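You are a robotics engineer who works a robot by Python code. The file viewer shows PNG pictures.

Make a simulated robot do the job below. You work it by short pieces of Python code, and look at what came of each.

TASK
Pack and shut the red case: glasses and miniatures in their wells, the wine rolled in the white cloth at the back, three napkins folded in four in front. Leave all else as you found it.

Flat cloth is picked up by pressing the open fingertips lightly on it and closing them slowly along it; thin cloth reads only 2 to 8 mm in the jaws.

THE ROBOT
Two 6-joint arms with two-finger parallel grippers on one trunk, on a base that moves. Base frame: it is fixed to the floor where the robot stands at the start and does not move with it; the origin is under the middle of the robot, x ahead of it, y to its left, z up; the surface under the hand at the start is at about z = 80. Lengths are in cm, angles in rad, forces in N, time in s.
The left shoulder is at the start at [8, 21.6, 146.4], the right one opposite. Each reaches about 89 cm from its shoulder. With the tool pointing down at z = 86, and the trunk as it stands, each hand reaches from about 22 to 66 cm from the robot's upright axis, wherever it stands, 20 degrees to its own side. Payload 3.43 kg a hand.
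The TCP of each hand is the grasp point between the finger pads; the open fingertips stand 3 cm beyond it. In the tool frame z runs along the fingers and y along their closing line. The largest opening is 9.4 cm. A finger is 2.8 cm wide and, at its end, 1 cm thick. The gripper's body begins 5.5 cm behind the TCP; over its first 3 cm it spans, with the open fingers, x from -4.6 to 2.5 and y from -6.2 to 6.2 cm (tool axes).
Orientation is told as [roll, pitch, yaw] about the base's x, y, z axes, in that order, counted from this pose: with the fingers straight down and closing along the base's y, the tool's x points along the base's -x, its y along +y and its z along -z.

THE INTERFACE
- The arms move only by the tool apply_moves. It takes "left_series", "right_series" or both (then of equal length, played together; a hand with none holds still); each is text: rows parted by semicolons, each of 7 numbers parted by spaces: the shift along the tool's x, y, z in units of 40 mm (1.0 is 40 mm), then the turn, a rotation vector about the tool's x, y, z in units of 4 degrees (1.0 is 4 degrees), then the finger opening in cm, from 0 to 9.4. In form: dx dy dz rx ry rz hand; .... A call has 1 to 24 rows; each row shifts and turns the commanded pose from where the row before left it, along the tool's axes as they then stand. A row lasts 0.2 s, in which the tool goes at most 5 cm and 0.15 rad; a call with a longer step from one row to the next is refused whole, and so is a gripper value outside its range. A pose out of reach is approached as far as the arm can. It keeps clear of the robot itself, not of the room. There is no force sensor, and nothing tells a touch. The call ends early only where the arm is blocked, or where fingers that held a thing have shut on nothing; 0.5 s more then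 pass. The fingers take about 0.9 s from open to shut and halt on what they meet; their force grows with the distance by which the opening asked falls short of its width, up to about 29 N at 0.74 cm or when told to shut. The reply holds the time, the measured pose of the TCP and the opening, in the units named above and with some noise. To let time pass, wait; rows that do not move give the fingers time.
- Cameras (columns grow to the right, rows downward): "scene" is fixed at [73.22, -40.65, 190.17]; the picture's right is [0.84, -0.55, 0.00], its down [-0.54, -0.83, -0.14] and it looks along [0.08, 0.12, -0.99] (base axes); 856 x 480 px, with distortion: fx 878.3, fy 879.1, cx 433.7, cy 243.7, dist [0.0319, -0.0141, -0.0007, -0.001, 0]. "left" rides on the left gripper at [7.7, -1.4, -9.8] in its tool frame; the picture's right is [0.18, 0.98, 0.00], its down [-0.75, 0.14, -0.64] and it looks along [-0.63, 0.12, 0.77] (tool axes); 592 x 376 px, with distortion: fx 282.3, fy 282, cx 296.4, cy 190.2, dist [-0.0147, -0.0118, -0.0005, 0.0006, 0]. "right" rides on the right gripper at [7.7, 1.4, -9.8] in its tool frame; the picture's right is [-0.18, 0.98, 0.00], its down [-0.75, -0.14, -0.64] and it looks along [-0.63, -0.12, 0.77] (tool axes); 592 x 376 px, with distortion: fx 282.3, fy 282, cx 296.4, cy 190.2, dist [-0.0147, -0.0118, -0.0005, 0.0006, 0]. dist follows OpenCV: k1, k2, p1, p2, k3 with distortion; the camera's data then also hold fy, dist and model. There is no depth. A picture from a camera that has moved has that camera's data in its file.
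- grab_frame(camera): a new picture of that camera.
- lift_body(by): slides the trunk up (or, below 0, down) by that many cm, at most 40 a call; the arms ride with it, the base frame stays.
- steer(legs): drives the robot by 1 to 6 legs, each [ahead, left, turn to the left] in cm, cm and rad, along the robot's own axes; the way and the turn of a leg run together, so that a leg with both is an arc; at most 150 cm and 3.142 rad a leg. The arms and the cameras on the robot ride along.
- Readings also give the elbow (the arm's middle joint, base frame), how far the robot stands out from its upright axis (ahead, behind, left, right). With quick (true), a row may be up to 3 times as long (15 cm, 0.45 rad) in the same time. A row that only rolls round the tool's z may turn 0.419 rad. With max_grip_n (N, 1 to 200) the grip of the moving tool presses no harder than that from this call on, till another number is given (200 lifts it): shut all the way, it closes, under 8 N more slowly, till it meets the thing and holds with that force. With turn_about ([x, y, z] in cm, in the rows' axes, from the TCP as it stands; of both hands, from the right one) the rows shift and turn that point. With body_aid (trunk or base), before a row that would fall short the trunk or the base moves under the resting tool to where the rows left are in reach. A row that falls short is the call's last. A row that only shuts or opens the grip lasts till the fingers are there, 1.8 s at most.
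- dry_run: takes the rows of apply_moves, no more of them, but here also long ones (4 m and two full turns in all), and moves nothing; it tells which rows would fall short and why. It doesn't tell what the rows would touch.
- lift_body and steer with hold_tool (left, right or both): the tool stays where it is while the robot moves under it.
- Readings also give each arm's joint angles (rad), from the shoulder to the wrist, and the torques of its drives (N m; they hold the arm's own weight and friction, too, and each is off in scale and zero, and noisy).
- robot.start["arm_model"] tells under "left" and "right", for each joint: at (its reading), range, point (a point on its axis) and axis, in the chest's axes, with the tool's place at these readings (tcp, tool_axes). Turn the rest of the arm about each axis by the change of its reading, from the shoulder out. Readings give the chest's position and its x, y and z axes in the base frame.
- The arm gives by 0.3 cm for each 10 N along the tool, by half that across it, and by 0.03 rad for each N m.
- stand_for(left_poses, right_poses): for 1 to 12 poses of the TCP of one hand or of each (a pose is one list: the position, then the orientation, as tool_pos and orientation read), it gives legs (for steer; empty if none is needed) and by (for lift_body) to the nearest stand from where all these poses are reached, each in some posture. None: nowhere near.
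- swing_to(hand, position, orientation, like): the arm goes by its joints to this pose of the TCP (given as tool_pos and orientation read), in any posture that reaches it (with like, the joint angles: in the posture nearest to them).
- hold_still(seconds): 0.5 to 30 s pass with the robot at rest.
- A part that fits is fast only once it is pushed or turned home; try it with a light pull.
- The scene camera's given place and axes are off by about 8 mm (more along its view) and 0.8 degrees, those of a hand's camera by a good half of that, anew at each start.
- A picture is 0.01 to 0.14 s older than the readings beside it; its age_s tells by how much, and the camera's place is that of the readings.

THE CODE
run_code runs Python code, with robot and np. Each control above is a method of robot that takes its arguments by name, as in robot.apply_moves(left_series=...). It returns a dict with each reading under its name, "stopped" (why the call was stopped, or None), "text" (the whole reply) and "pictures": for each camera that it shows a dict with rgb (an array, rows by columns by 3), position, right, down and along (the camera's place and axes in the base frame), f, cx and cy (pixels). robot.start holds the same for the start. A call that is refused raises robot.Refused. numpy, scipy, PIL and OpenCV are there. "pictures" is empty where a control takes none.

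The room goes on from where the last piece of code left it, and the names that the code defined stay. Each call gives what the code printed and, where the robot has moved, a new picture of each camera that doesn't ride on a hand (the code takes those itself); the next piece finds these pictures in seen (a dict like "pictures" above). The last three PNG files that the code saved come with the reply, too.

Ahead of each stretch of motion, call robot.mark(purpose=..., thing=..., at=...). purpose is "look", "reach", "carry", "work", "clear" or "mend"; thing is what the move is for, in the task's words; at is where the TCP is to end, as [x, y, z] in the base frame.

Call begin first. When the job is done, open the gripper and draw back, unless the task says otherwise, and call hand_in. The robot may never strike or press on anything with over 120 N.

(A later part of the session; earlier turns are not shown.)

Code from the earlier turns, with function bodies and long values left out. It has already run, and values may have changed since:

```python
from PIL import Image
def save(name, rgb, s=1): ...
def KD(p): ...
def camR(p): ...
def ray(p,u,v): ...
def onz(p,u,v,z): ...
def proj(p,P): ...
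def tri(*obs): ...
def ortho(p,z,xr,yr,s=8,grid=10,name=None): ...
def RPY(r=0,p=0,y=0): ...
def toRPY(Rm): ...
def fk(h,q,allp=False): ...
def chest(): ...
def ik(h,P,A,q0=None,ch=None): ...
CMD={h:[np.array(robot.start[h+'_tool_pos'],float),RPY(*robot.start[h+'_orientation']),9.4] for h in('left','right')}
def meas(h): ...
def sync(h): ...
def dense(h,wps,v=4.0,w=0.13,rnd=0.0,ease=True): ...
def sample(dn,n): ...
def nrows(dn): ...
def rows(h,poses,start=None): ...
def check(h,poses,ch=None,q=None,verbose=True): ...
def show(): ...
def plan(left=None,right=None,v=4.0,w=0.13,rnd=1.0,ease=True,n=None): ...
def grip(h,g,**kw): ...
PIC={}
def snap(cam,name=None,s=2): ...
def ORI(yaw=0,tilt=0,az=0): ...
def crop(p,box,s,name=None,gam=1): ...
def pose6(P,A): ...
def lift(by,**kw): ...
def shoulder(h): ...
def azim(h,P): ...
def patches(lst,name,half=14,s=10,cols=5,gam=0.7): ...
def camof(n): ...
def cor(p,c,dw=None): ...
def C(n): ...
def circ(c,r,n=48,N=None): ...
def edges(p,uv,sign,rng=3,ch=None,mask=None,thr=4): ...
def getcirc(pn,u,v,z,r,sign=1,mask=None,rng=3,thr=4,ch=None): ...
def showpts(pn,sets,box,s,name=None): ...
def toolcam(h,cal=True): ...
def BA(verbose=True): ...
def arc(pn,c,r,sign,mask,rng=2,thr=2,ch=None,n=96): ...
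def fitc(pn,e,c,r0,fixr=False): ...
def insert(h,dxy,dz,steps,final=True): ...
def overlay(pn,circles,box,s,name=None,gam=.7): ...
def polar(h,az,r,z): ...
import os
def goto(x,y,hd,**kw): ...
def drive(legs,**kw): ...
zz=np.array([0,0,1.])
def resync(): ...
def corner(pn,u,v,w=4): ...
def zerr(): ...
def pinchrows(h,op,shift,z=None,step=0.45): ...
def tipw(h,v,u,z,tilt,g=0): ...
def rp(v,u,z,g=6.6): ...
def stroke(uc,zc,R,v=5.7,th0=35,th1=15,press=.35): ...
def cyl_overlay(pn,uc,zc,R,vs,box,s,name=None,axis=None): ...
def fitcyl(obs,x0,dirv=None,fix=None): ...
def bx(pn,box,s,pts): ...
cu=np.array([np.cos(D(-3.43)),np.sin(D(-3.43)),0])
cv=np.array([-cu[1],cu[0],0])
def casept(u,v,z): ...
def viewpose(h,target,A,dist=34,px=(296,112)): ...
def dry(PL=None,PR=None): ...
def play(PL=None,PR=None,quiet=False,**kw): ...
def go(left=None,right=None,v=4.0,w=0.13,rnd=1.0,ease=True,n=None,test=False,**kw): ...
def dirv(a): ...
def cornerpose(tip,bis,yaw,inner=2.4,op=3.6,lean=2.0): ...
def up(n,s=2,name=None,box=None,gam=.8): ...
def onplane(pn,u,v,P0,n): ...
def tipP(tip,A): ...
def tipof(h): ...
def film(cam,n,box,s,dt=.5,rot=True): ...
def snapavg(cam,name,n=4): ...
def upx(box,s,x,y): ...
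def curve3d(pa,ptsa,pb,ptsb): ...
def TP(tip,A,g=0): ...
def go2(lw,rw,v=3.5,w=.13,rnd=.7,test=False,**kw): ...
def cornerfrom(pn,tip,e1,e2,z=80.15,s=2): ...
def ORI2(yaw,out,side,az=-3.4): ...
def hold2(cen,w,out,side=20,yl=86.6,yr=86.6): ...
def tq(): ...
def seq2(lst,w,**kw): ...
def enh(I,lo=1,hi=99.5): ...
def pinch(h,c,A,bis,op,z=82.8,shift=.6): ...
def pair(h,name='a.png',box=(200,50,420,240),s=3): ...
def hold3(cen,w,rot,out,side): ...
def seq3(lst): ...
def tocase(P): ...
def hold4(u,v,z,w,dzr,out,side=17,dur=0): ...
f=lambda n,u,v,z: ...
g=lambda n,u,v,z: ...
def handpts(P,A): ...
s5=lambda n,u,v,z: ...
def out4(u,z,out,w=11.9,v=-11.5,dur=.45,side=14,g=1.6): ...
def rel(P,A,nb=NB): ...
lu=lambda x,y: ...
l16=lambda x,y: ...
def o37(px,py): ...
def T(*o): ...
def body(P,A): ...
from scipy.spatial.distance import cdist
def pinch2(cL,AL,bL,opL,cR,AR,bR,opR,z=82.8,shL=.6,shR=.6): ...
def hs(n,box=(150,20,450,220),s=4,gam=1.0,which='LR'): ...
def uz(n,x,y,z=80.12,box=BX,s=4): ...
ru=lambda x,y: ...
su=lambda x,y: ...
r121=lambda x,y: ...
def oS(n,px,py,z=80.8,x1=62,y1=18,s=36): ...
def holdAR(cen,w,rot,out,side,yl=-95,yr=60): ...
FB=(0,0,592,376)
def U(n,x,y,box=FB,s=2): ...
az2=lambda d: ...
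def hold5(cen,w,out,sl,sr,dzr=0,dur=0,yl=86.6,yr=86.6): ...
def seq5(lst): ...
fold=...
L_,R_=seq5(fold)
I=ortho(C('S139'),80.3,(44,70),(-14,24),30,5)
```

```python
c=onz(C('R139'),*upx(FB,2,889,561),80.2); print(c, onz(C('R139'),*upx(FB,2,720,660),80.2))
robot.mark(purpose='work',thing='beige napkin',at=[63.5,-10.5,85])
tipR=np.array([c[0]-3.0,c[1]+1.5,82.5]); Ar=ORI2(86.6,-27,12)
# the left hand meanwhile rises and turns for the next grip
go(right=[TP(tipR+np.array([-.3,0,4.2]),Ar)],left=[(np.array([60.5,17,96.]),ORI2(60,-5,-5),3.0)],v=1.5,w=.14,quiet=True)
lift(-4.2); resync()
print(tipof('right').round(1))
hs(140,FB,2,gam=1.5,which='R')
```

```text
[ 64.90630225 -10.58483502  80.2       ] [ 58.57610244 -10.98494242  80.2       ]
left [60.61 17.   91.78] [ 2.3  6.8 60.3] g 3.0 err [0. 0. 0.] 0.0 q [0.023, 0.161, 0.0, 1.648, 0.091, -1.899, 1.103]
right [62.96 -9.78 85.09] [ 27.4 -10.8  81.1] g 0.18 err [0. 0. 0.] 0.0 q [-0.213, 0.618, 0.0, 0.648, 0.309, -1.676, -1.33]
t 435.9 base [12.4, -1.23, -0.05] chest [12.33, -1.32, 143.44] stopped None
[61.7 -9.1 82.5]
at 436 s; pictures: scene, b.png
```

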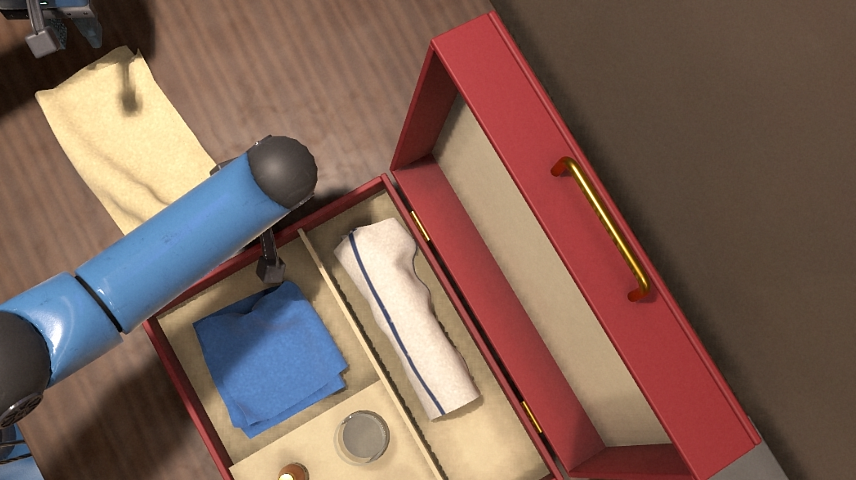

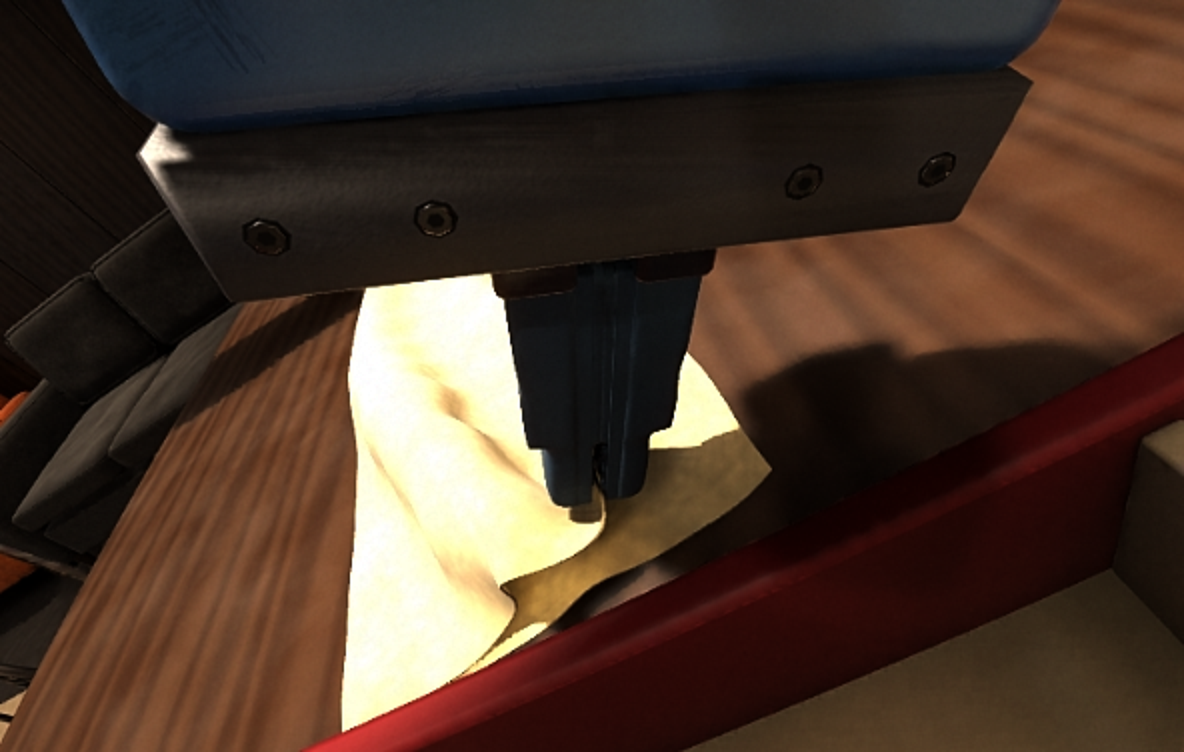

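```python
snapavg('scene','S140',4); I=ortho(C('S140'),80.3,(44,70),(-14,24),30,5); Image.fromarray((255*(np.array(I)/255.)**2.2).astype(np.uint8)).save('a.png')
snapavg('right','R140',3); I=ortho(C('R140'),80.8,(46,68),(-14,6),45,2); Image.fromarray((255*(np.array(I)/255.)**1.6).astype(np.uint8)).save('b.png')
up('R140',6,'c.png',(190,0,430,180),gam=1.4)
```

```text
at 436 s; pictures: a.png, b.png, c.png
```

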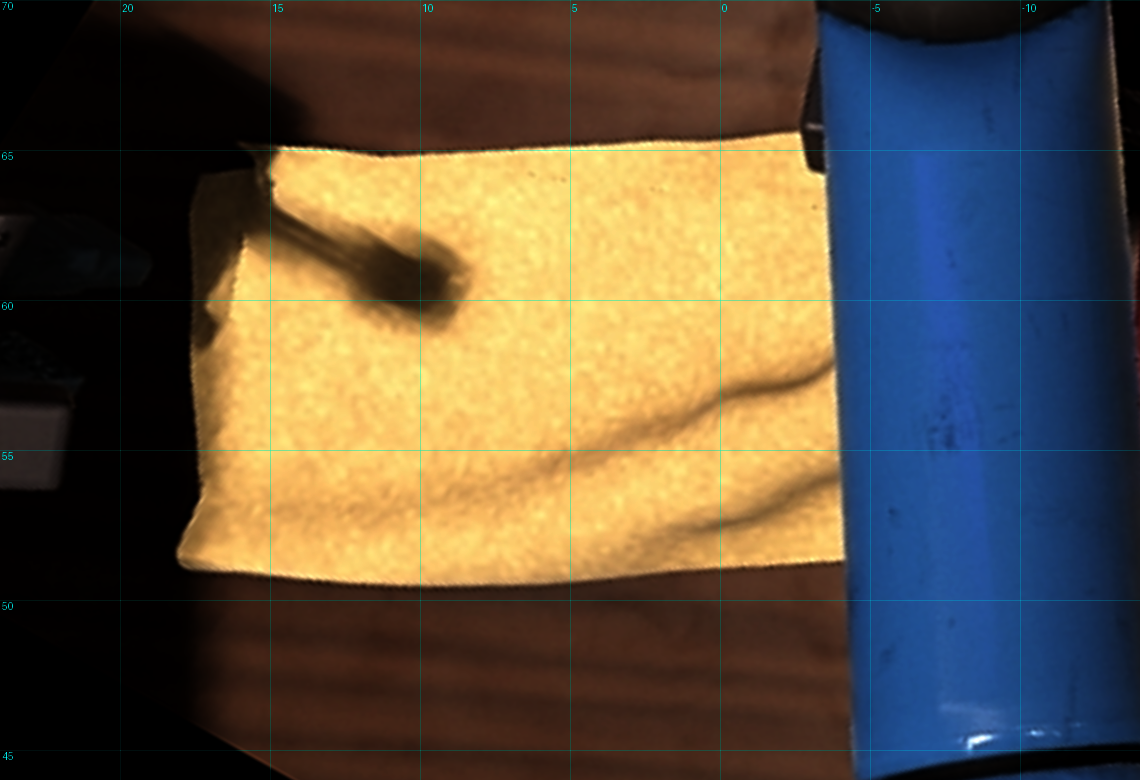

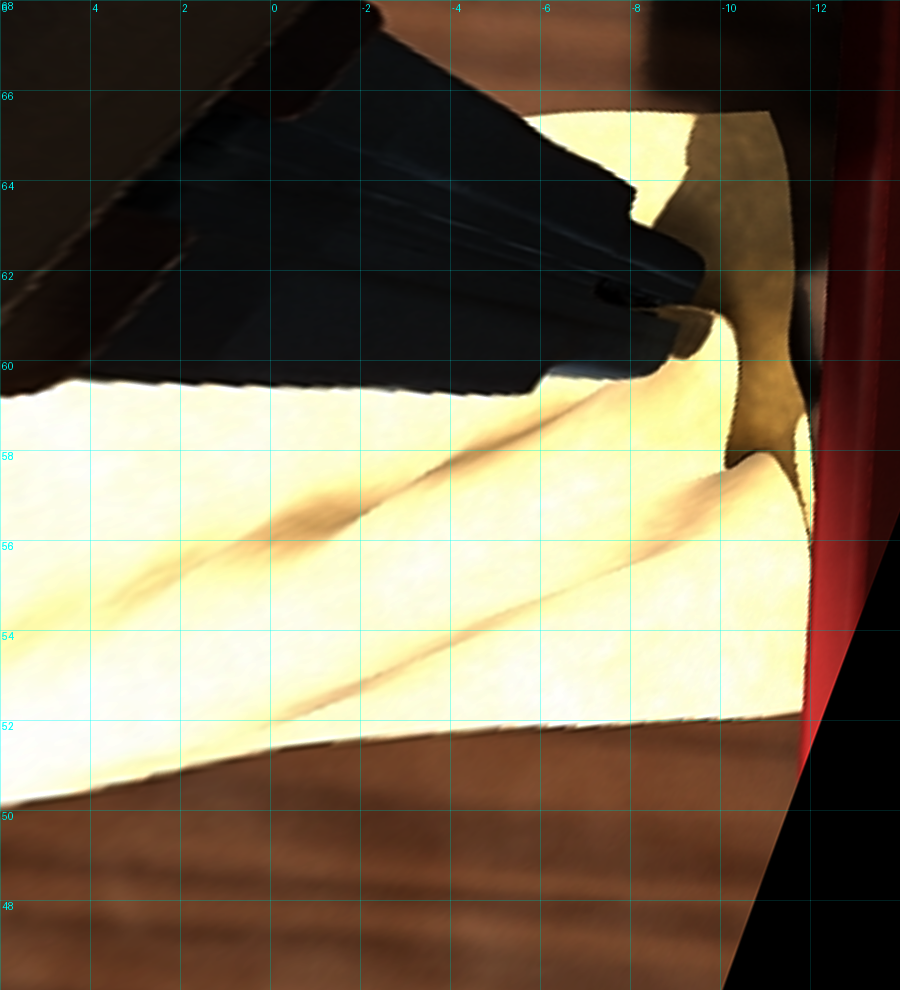

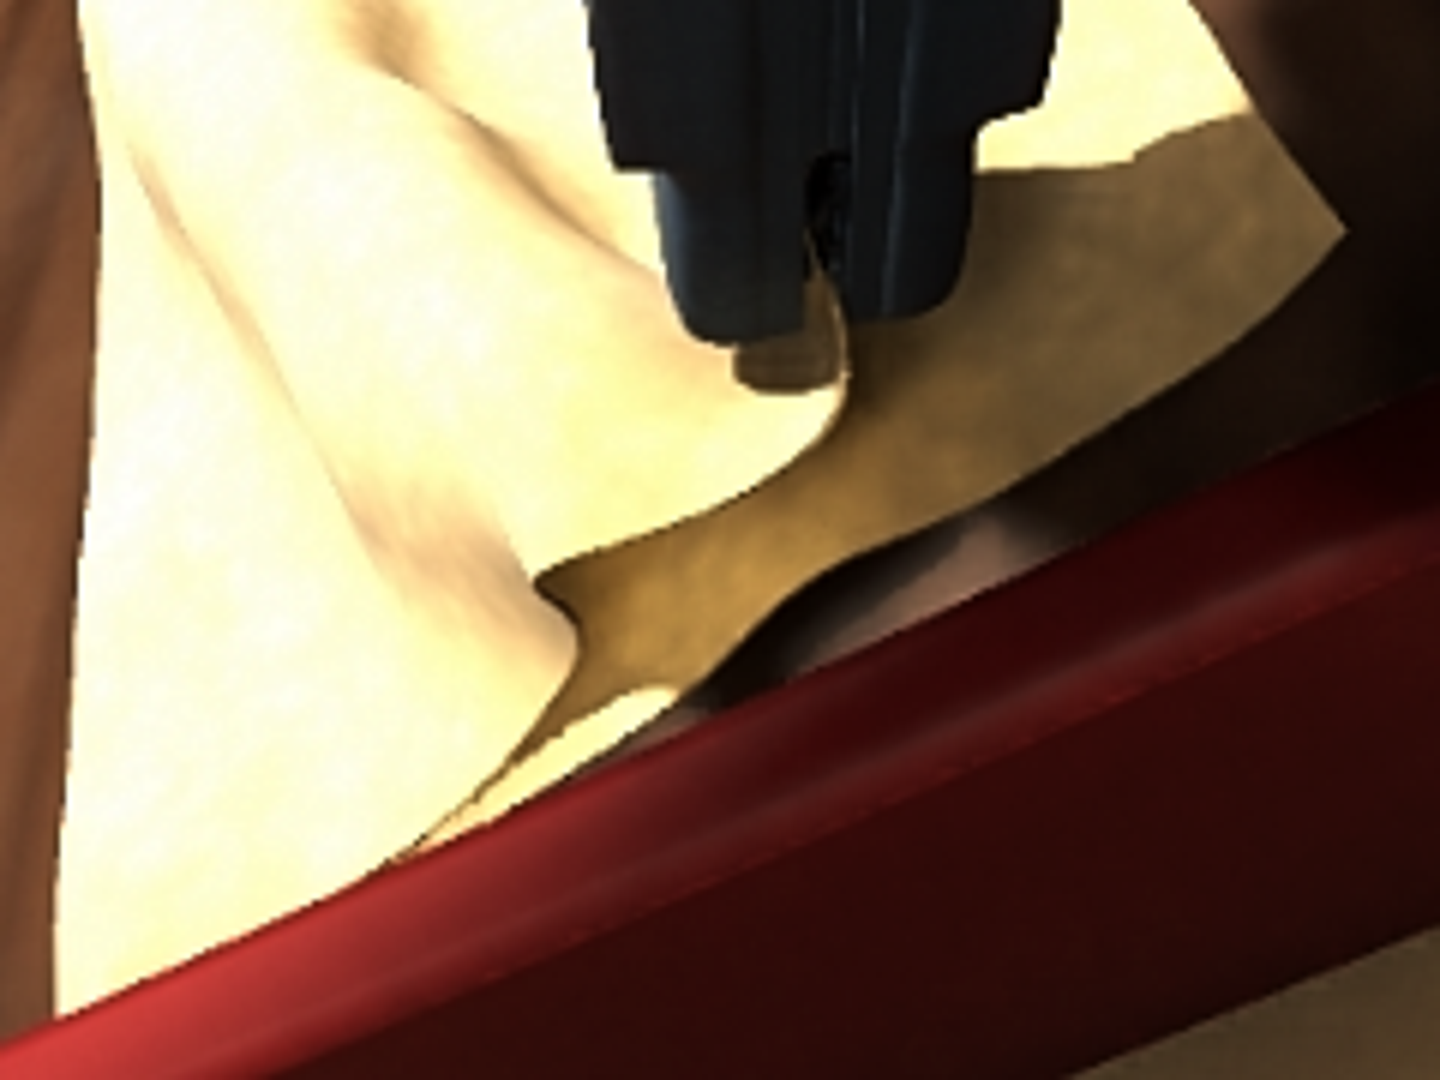

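```python
P,A,_=CMD['right']
robot.mark(purpose='clear',thing='beige napkin',at=[52,-16,96])
play(None,[(P+np.array([.3,0,0]),A,1.7)],quiet=True)
t0=tipof('right')
Rw=[TP(t0+np.array([1.6,-.6,1.1]),ORI2(86.6,-24,11),1.7),TP(t0+np.array([2.6,-1.0,4.5]),ORI2(86.6,-16,8),1.7),(np.array([58,-14,96.]),ORI2(100,0,8),3.0),(np.array([46,-17,96.]),ORI2(112,4,10),3.6)]
go(right=Rw,v=3,rnd=.6)
snapavg('scene','S141',4); I=ortho(C('S141'),80.3,(44,70),(-16,22),30,5); Image.fromarray((255*(np.array(I)/255.)**1.8).astype(np.uint8)).save('a.png'); hs(141,FB,2,gam=1.5,which='R')
```

```text
left [60.61 17.   91.77] [ 2.4  6.9 60.3] g 3.0 err [ 0.    0.   -0.01] 0.002 q [0.023, 0.161, 0.0, 1.648, 0.091, -1.899, 1.103]
right [ 46.04 -16.95  96.07] [ -8.   -7.2 113. ] g 3.58 err [0.04 0.05 0.07] 0.002 q [-0.162, -0.251, 0.0, 2.217, 0.166, -1.862, -1.794]
t 439.5 base [12.39, -1.23, -0.05] chest [12.35, -1.32, 143.44] stopped None
at 440 s; pictures: scene, a.png, b.png
```

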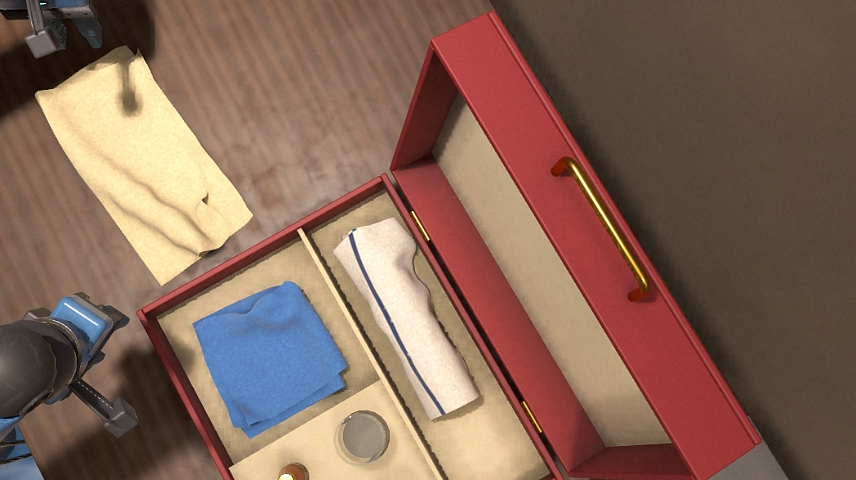

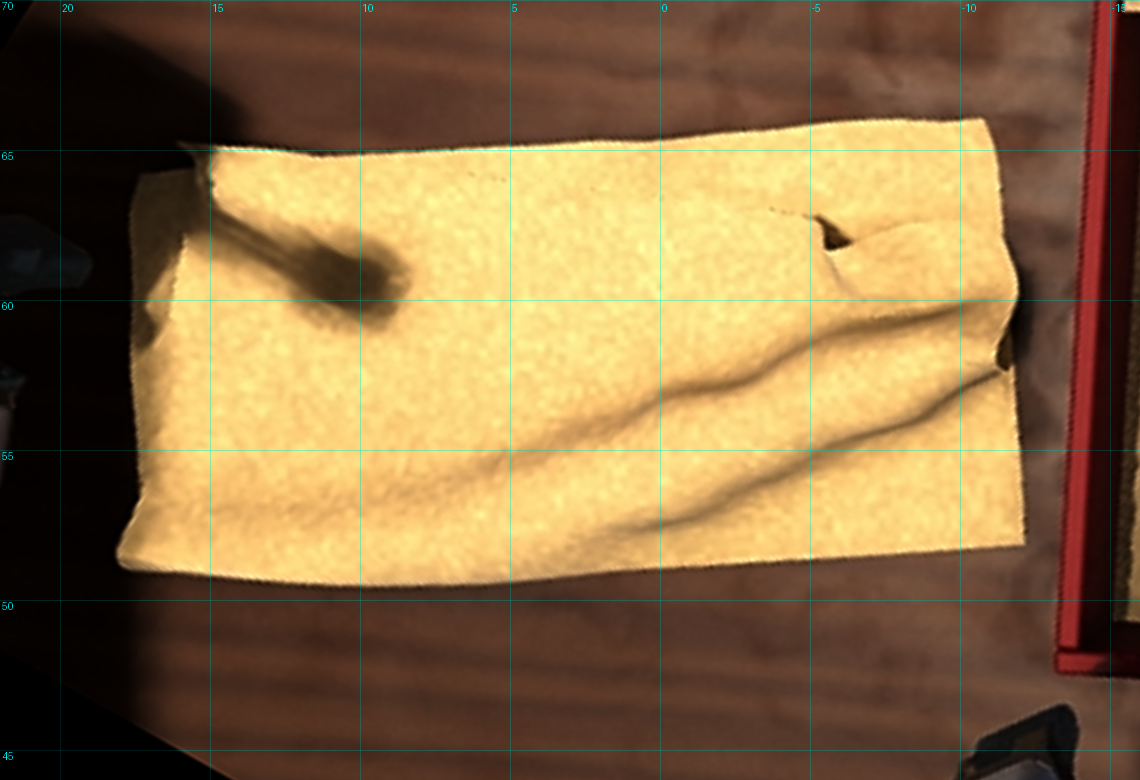

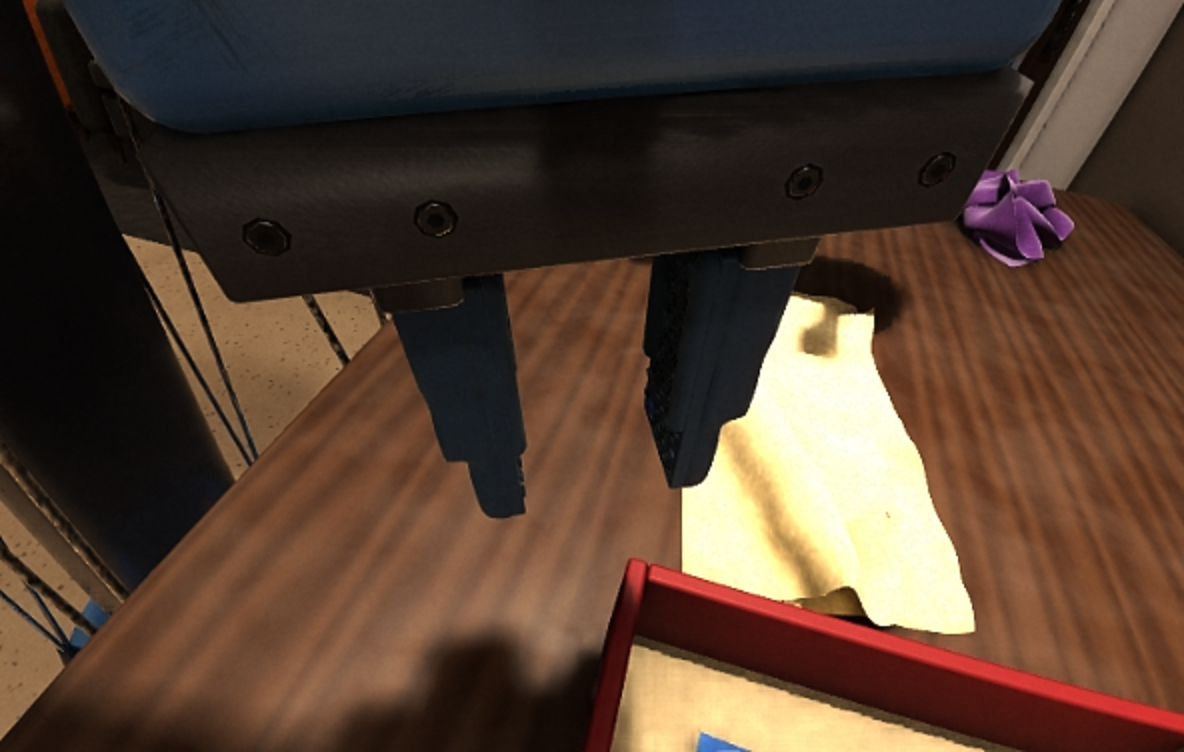

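```python
def handmodel(h,P,A):
    pts=[]; sg=-1 if h=='left' else 1
    def box(xr,yr,zr,n=4):
        for x in np.linspace(*xr,n):
            for y in np.linspace(*yr,n+1):
                for z in np.linspace(*zr,3): pts.append((x,y,z))
    box((-1.4,1.4),(-2,2),(-5,1)); box((-4.6,2.5),(-6.2,6.2),(-8.5,-5.5),6); box((-4,3),(-5.5,5.5),(-13,-8.5),5); box((-7.5,-4),(-2,2),(-15,-10)); box((6,9.6),(sg*1.4-1.7,sg*1.4+1.7),(-12.5,-8.5))
    for a in np.linspace(0,2*np.pi,12):
        for z,r in((-15,4.3),(-19,4.5),(-23,5.5)): pts.append((r*np.cos(a),r*np.sin(a),z))
    return P+np.array(pts)@A.T
def gap(a,b): return round(float(cdist(handmodel('left',a[0],a[1]),handmodel('right',b[0],b[1])).min()),1)
def hold6(u,v,z,w,dzr,out,side=17,dur=0,yl=86.6,sl=None):
    c=casept(u,v,z); return TP(c+cv*w/2,ORI2(yl,out,-(side if sl is None else sl))),TP(c-cv*w/2+zz*dzr+cu*dur,ORI2(86.6,out,side))
for yl in(-93.4,86.6):
    for side,sl in((14,14),(17,17),(14,24),(17,28)): print(yl,side,sl,gap(*hold6(6,-11.5,84,11.5,0,35,side,0,yl,sl)))
cL,AL=cornerpose(np.array([64.8,16.7]),-135,-45,3.3,4.6,lean=2)
print(gap((cL+zz*82.8,AL),TP(np.array([53.2,15.8,80.5]),ORI(45,28,0))))
```

```text
-93.4 14 14 3.2
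-93.4 17 17 4.8
-93.4 14 24 5.8
-93.4 17 28 7.6
86.6 14 14 1.3
86.6 17 17 2.5
86.6 14 24 3.3
86.6 17 28 5.1
2.4
at 440 s; pictures: none, as the robot has not moved
```

```python
cR,AR=cornerpose(np.array([51.4,17.6]),-45,45,2.7,4.4,lean=2.5)
robot.mark(purpose='reach',thing='beige napkin',at=list(cR+zz*88))
Lw=[(np.array([66,20,95.]),ORI2(5,8,0),4.6),(np.array([70,20.5,93.]),ORI2(-45,-8,0),4.6)]
Rw=[(np.array([47,-2,95.]),ORI2(80,4,5),4.4),(cR+zz*88,AR,4.4)]
print(gap(Lw[0],Rw[0]),gap(Lw[1],Rw[1]),gap(Lw[1],(cR+zz*83,AR)))
go2(Lw,Rw,v=3.8,w=.14)
hs(142,gam=1.4)
```

```text
13.2 5.5 7.2
15 rows; tip distance [18.8 35.7] left hand would fall short: row 14 (row 14: the arm would meet the other arm; short by 0.6 cm and 0.122 rad; another posture of the arm reaches the last pose; with body_aid the robot looks for a place from which the rows are in reach)
right hand would fall short: row 13, 14 (row 13: the arm would meet the other arm; short by 1.3 cm and 0.035 rad; no clear posture reaches the last pose from here; it does with the base 0.0 cm ahead and 10.0 to the left; it does with the tool turned by [0.524, 0.0, 0.017] rad about the base axes; with body_aid the robot looks for a place from which the rows are in reach)
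Traceback (most recent call last):
  File "code171", line 6, in <module>
    go2(Lw,Rw,v=3.8,w=.14)
    ~~~^^^^^^^^^^^^^^^^^^^
  File "code81", line 13, in go2
    if 'fall short' in t: raise RuntimeError('unreachable')
                          ^^^^^^^^^^^^^^^^^^^^^^^^^^^^^^^^^
RuntimeError: unreachable
at 440 s; pictures: scene
```

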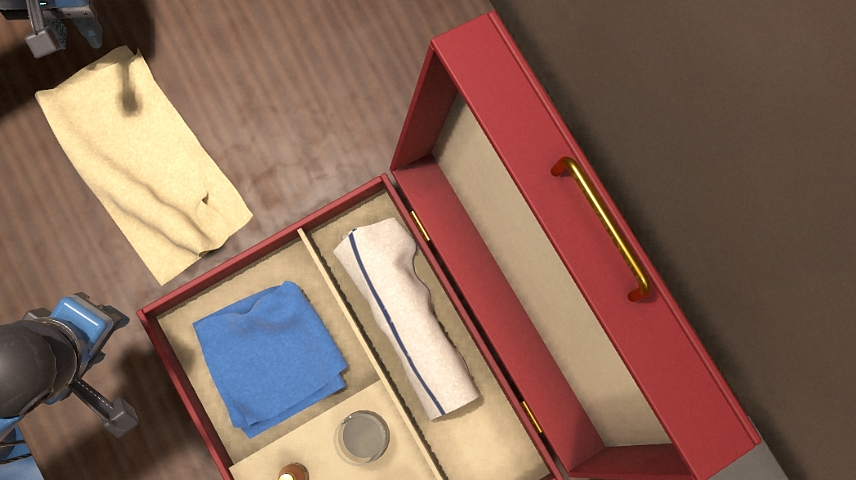

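```python
Lw=[(np.array([62,26,93.]),ORI2(5,0,0),4.6),(np.array([63,35,92.]),ORI2(-45,0,0),4.6)]
go2(Lw,Rw,v=3.8,w=.14)
hs(142,gam=1.4,which='R')
```

```text
15 rows; tip distance [21.4 36. ] every row is in reach
left [62.96 34.95 92.03] [  0.    0.  -44.8] g 4.7 err [-0.04 -0.05  0.03] 0.003 q [0.4, 0.246, 0.0, 1.545, 0.0, -1.791, -1.133]
right [51.72 17.32 87.99] [-2.5  0.1 45.2] g 4.28 err [ 0.06 -0.02 -0.01] 0.004 q [-0.963, 0.497, 0.0, 1.037, -0.044, -1.541, 0.126]
t 443.1 base [12.39, -1.23, -0.05] chest [12.35, -1.38, 143.44] stopped None
at 443 s; pictures: scene, b.png
```

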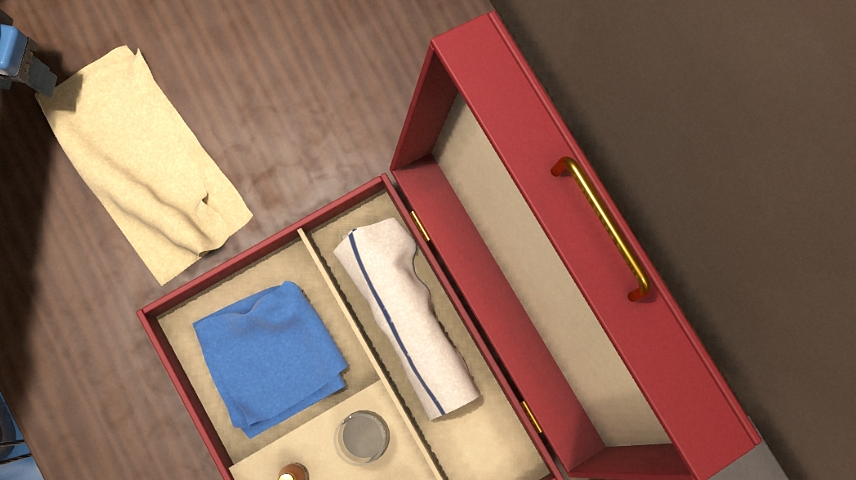

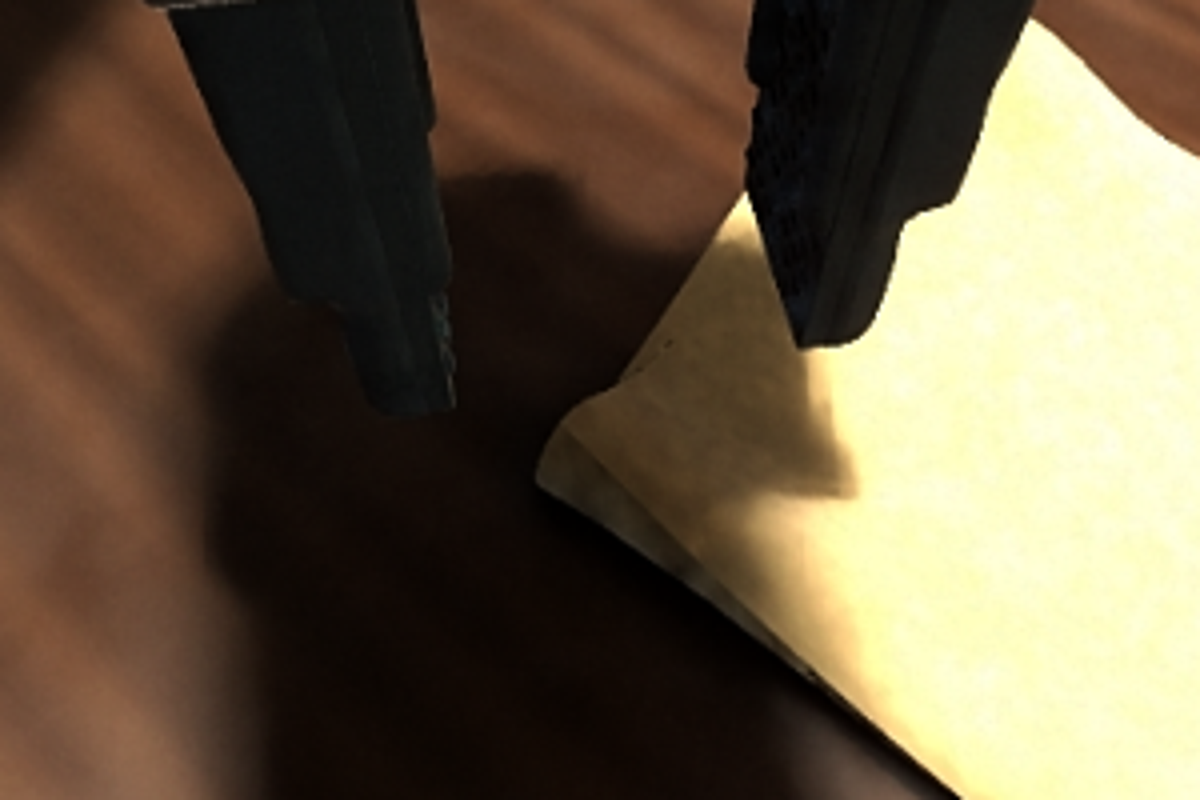

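```python
print(uz('R142',537,482,80.8),uz('R142',565,420,81.8),uz('R142',700,260,80.2))
t=np.array([51.1,17.5]); bR=-45
cR,AR=cornerpose(t,bR,45,2.9,4.4,lean=2.5)
robot.mark(purpose='reach',thing='beige napkin',at=list(cR+zz*82.8))
go(right=[(cR+zz*85.5,AR,4.4),(cR+zz*83.8,AR,4.4)],v=2,rnd=.3,quiet=True)
go(right=[(cR+zz*82.8,AR,4.4)],v=.5,rnd=0,quiet=True); print(zerr())
hs(143,which='R',gam=1.0); os.replace('b.png','a.png')
play(None,pinchrows('right',4.4,dirv(bR)*1.5,82.75),quiet=True); print(meas('right')[2])
hs(144,which='R',gam=1.0)
```

```text
[50.47850541 17.43557892 80.8       ] [51.17154898 17.42534965 81.8       ] [55.82987777 17.71180613 80.2       ]
([0.09, 0.31], [14.35, 17.17])
0.24
at 448 s; pictures: scene, a.png, b.png
```

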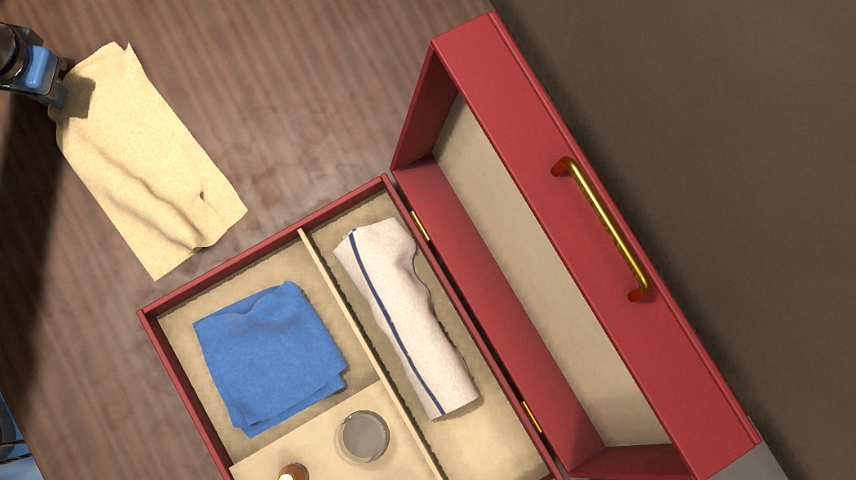

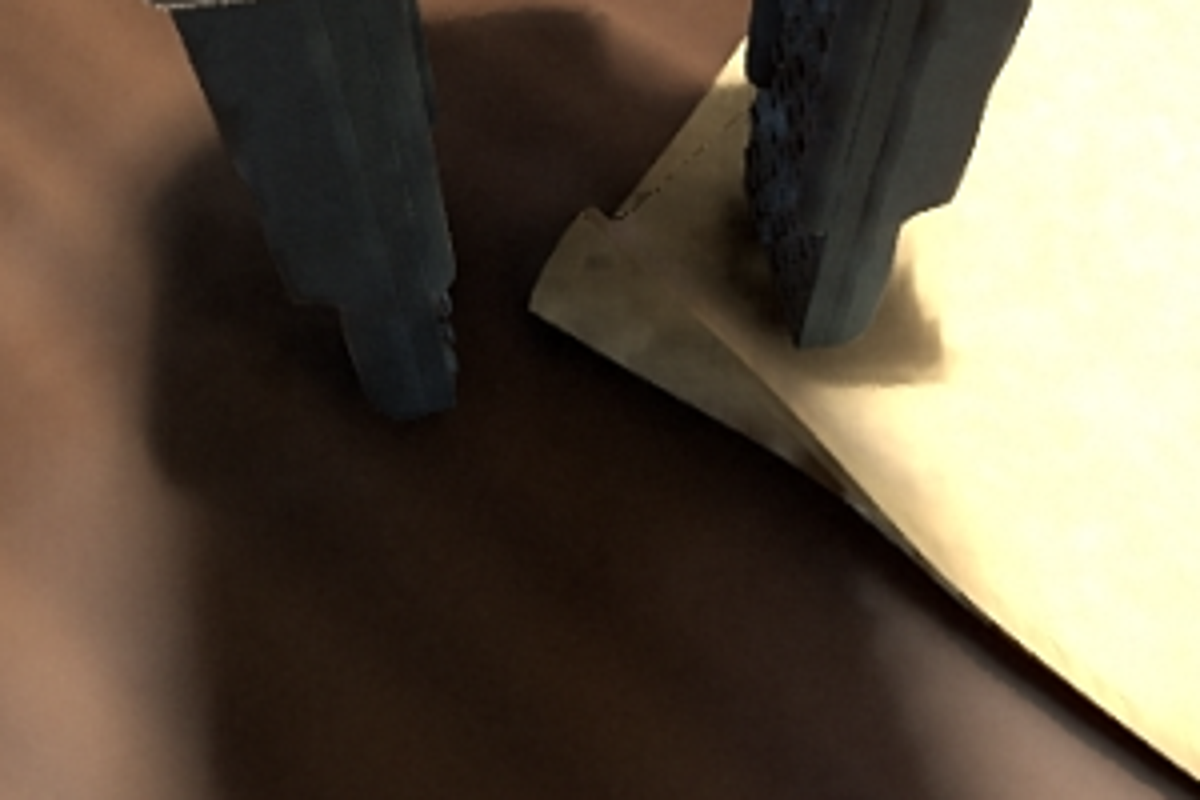

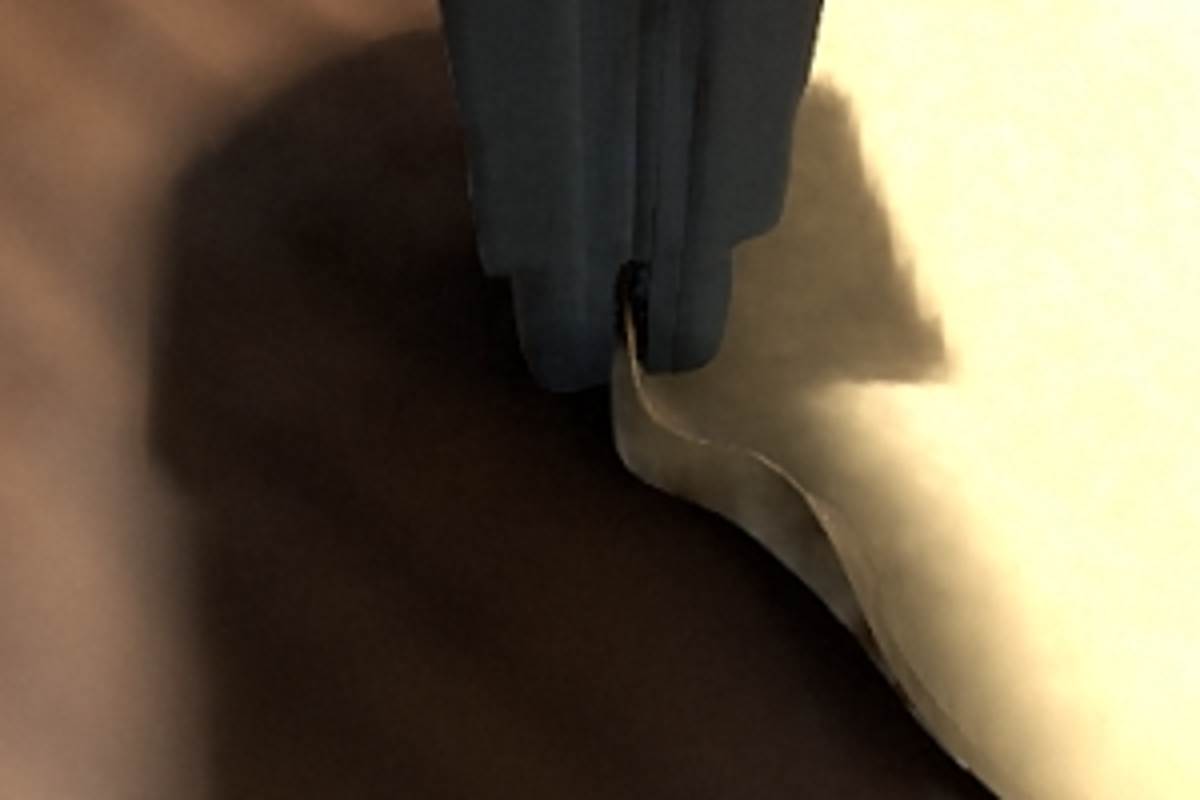

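```python
snapavg('scene','S144',3); os.remove('S144.png') if os.path.exists('S144.png') else 0
crop(PIC['S144'],(80,25,160,85),12,'a.png',gam=2)
tR=tipof('right'); print(tR)
Rl=TP(np.r_[tR[:2],81.3],ORI(45,30,50))
cL,AL=cornerpose(np.array([63.5,18.]),-135,-45,3.3,4.6,lean=2)
print(gap((cL+zz*82.8,AL),Rl))
print(go2([(np.array([64,29,91.]),AL,4.6),(cL+zz*88,AL,4.6),(cL+zz*82.8,AL,4.6)],[Rl,Rl,Rl],test=True))
```

```text
[52.75963114 16.21301013 80.15291702]
2.3
11 rows; tip distance [10.1 22.9] every row is in reach
True
at 448 s; pictures: scene, a.png
```

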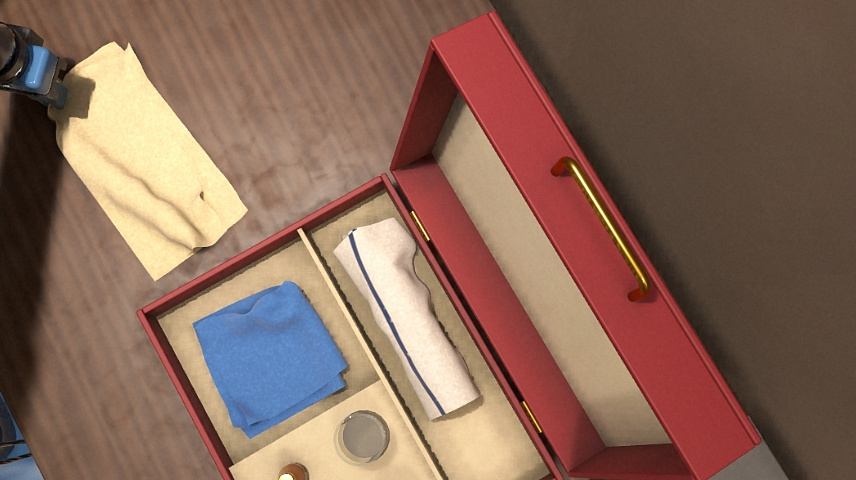

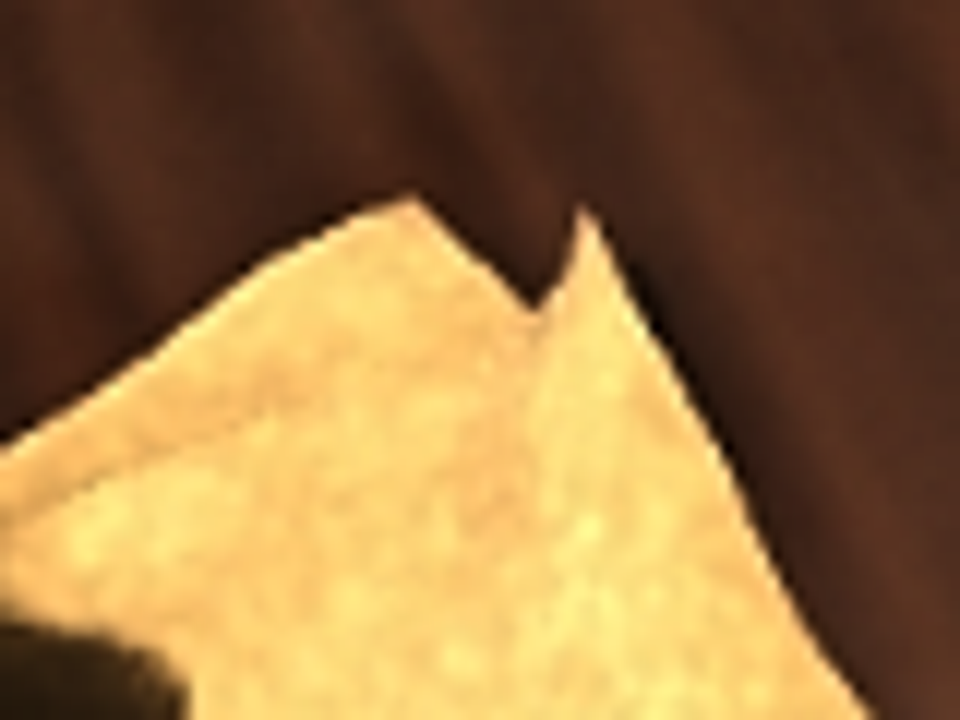

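```python
tb=onz(C('S144'),80+412/12-.5,25+195/12-.5,80.3); tt=onz(C('S144'),80+583/12-.5,25+205/12-.5,81.5); print(tb,tt)
tm=(tb+tt)/2
cL,AL=cornerpose(tm,-135,-45,3.3,4.8,lean=2)
Rl=TP(np.r_[tR[:2],81.2],ORI(45,32,45))
print(gap((cL+zz*82.8,AL),Rl))
robot.mark(purpose='reach',thing='beige napkin',at=list(cL+zz*87.5))
go2([(np.array([64,29,91.]),AL,4.8),(cL+zz*87.5,AL,4.8)],[Rl,Rl],v=3,w=.13)
hs(145,which='L',gam=1.2)
```

```text
[63.20602817 18.63452536 80.3       ] [64.77504747 16.89392544 81.5       ]
3.0
10 rows; tip distance [11.1 22.9] every row is in reach
left [63.44 17.22 87.49] [ -1.8   0.1 -44.7] g 4.7 err [ 0.01  0.02 -0.01] 0.007 q [-0.002, 0.194, 0.0, 1.475, 0.023, -1.691, -0.726]
right [51.69 15.13 83.68] [ -0.1 -31.7  44.8] g 0.24 err [ 0.05  0.04 -0.06] 0.007 q [-0.944, 0.127, 0.0, 1.344, -0.077, -0.922, 0.143]
t 450.0 base [12.4, -1.23, -0.05] chest [12.38, -1.3, 143.44] stopped None
at 450 s; pictures: scene, a.png
```

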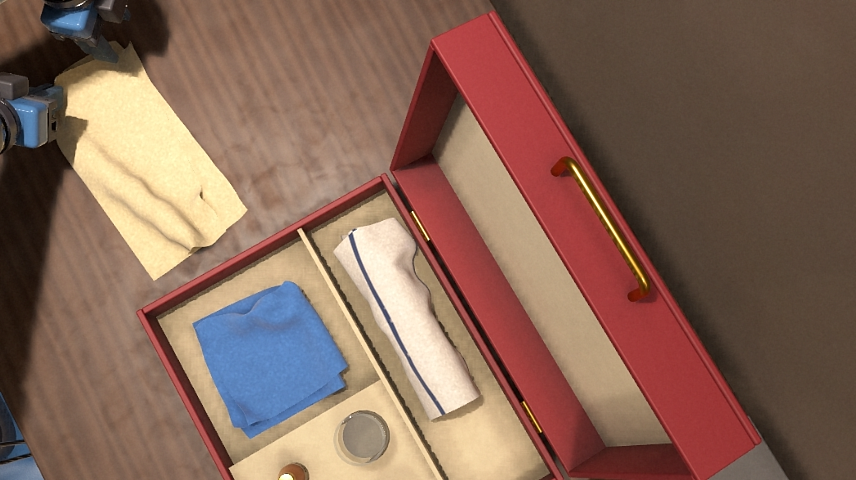

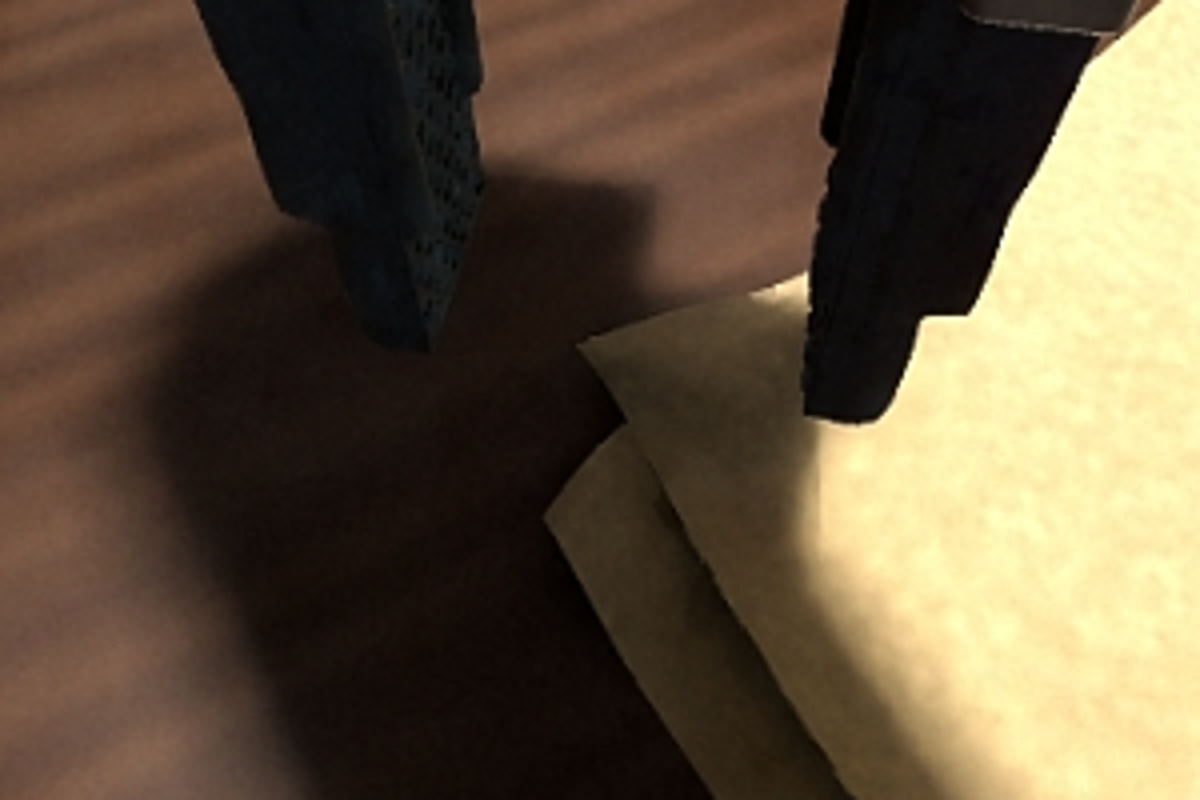

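```python
snapavg('scene','S145',3)
tb=uz('L145',545,517,80.3); tt=uz('L145',580,346,81.3); print(tb,tt,uz('L145',715,795,80.2),uz('L145',850,790,80.5),uz('L145',800,275,80.4))
tm=(tb+tt)/2; bL=-130
cL,AL=cornerpose(tm,bL,bL+90,3.4,4.8,lean=2.5); print(cL)
robot.mark(purpose='reach',thing='beige napkin',at=list(cL+zz*82.8))
go(left=[(cL+zz*85.5,AL,4.8),(cL+zz*83.8,AL,4.8)],v=2,rnd=.3,quiet=True)
go(left=[(cL+zz*82.8,AL,4.8)],v=.5,rnd=0,quiet=True); print(zerr())
hs(146,which='L',gam=1.0); os.replace('a.png','b.png')
play(pinchrows('left',4.8,dirv(bL)*2.1,82.75),None,quiet=True); print(meas('left')[2])
hs(147,which='L',gam=1.0)
```

```text
[62.69632748 18.9439321  80.3       ] [64.39530559 17.1932688  81.3       ] [58.275282   19.04349635 80.2       ] [57.2896263 17.5783976 80.5      ] [63.80838457 12.8982001  80.4       ]
[62.98714293 17.40279918  0.        ]
([0.31, -0.02], [11.55, 13.05])
0.34
at 455 s; pictures: scene, b.png, a.png
```

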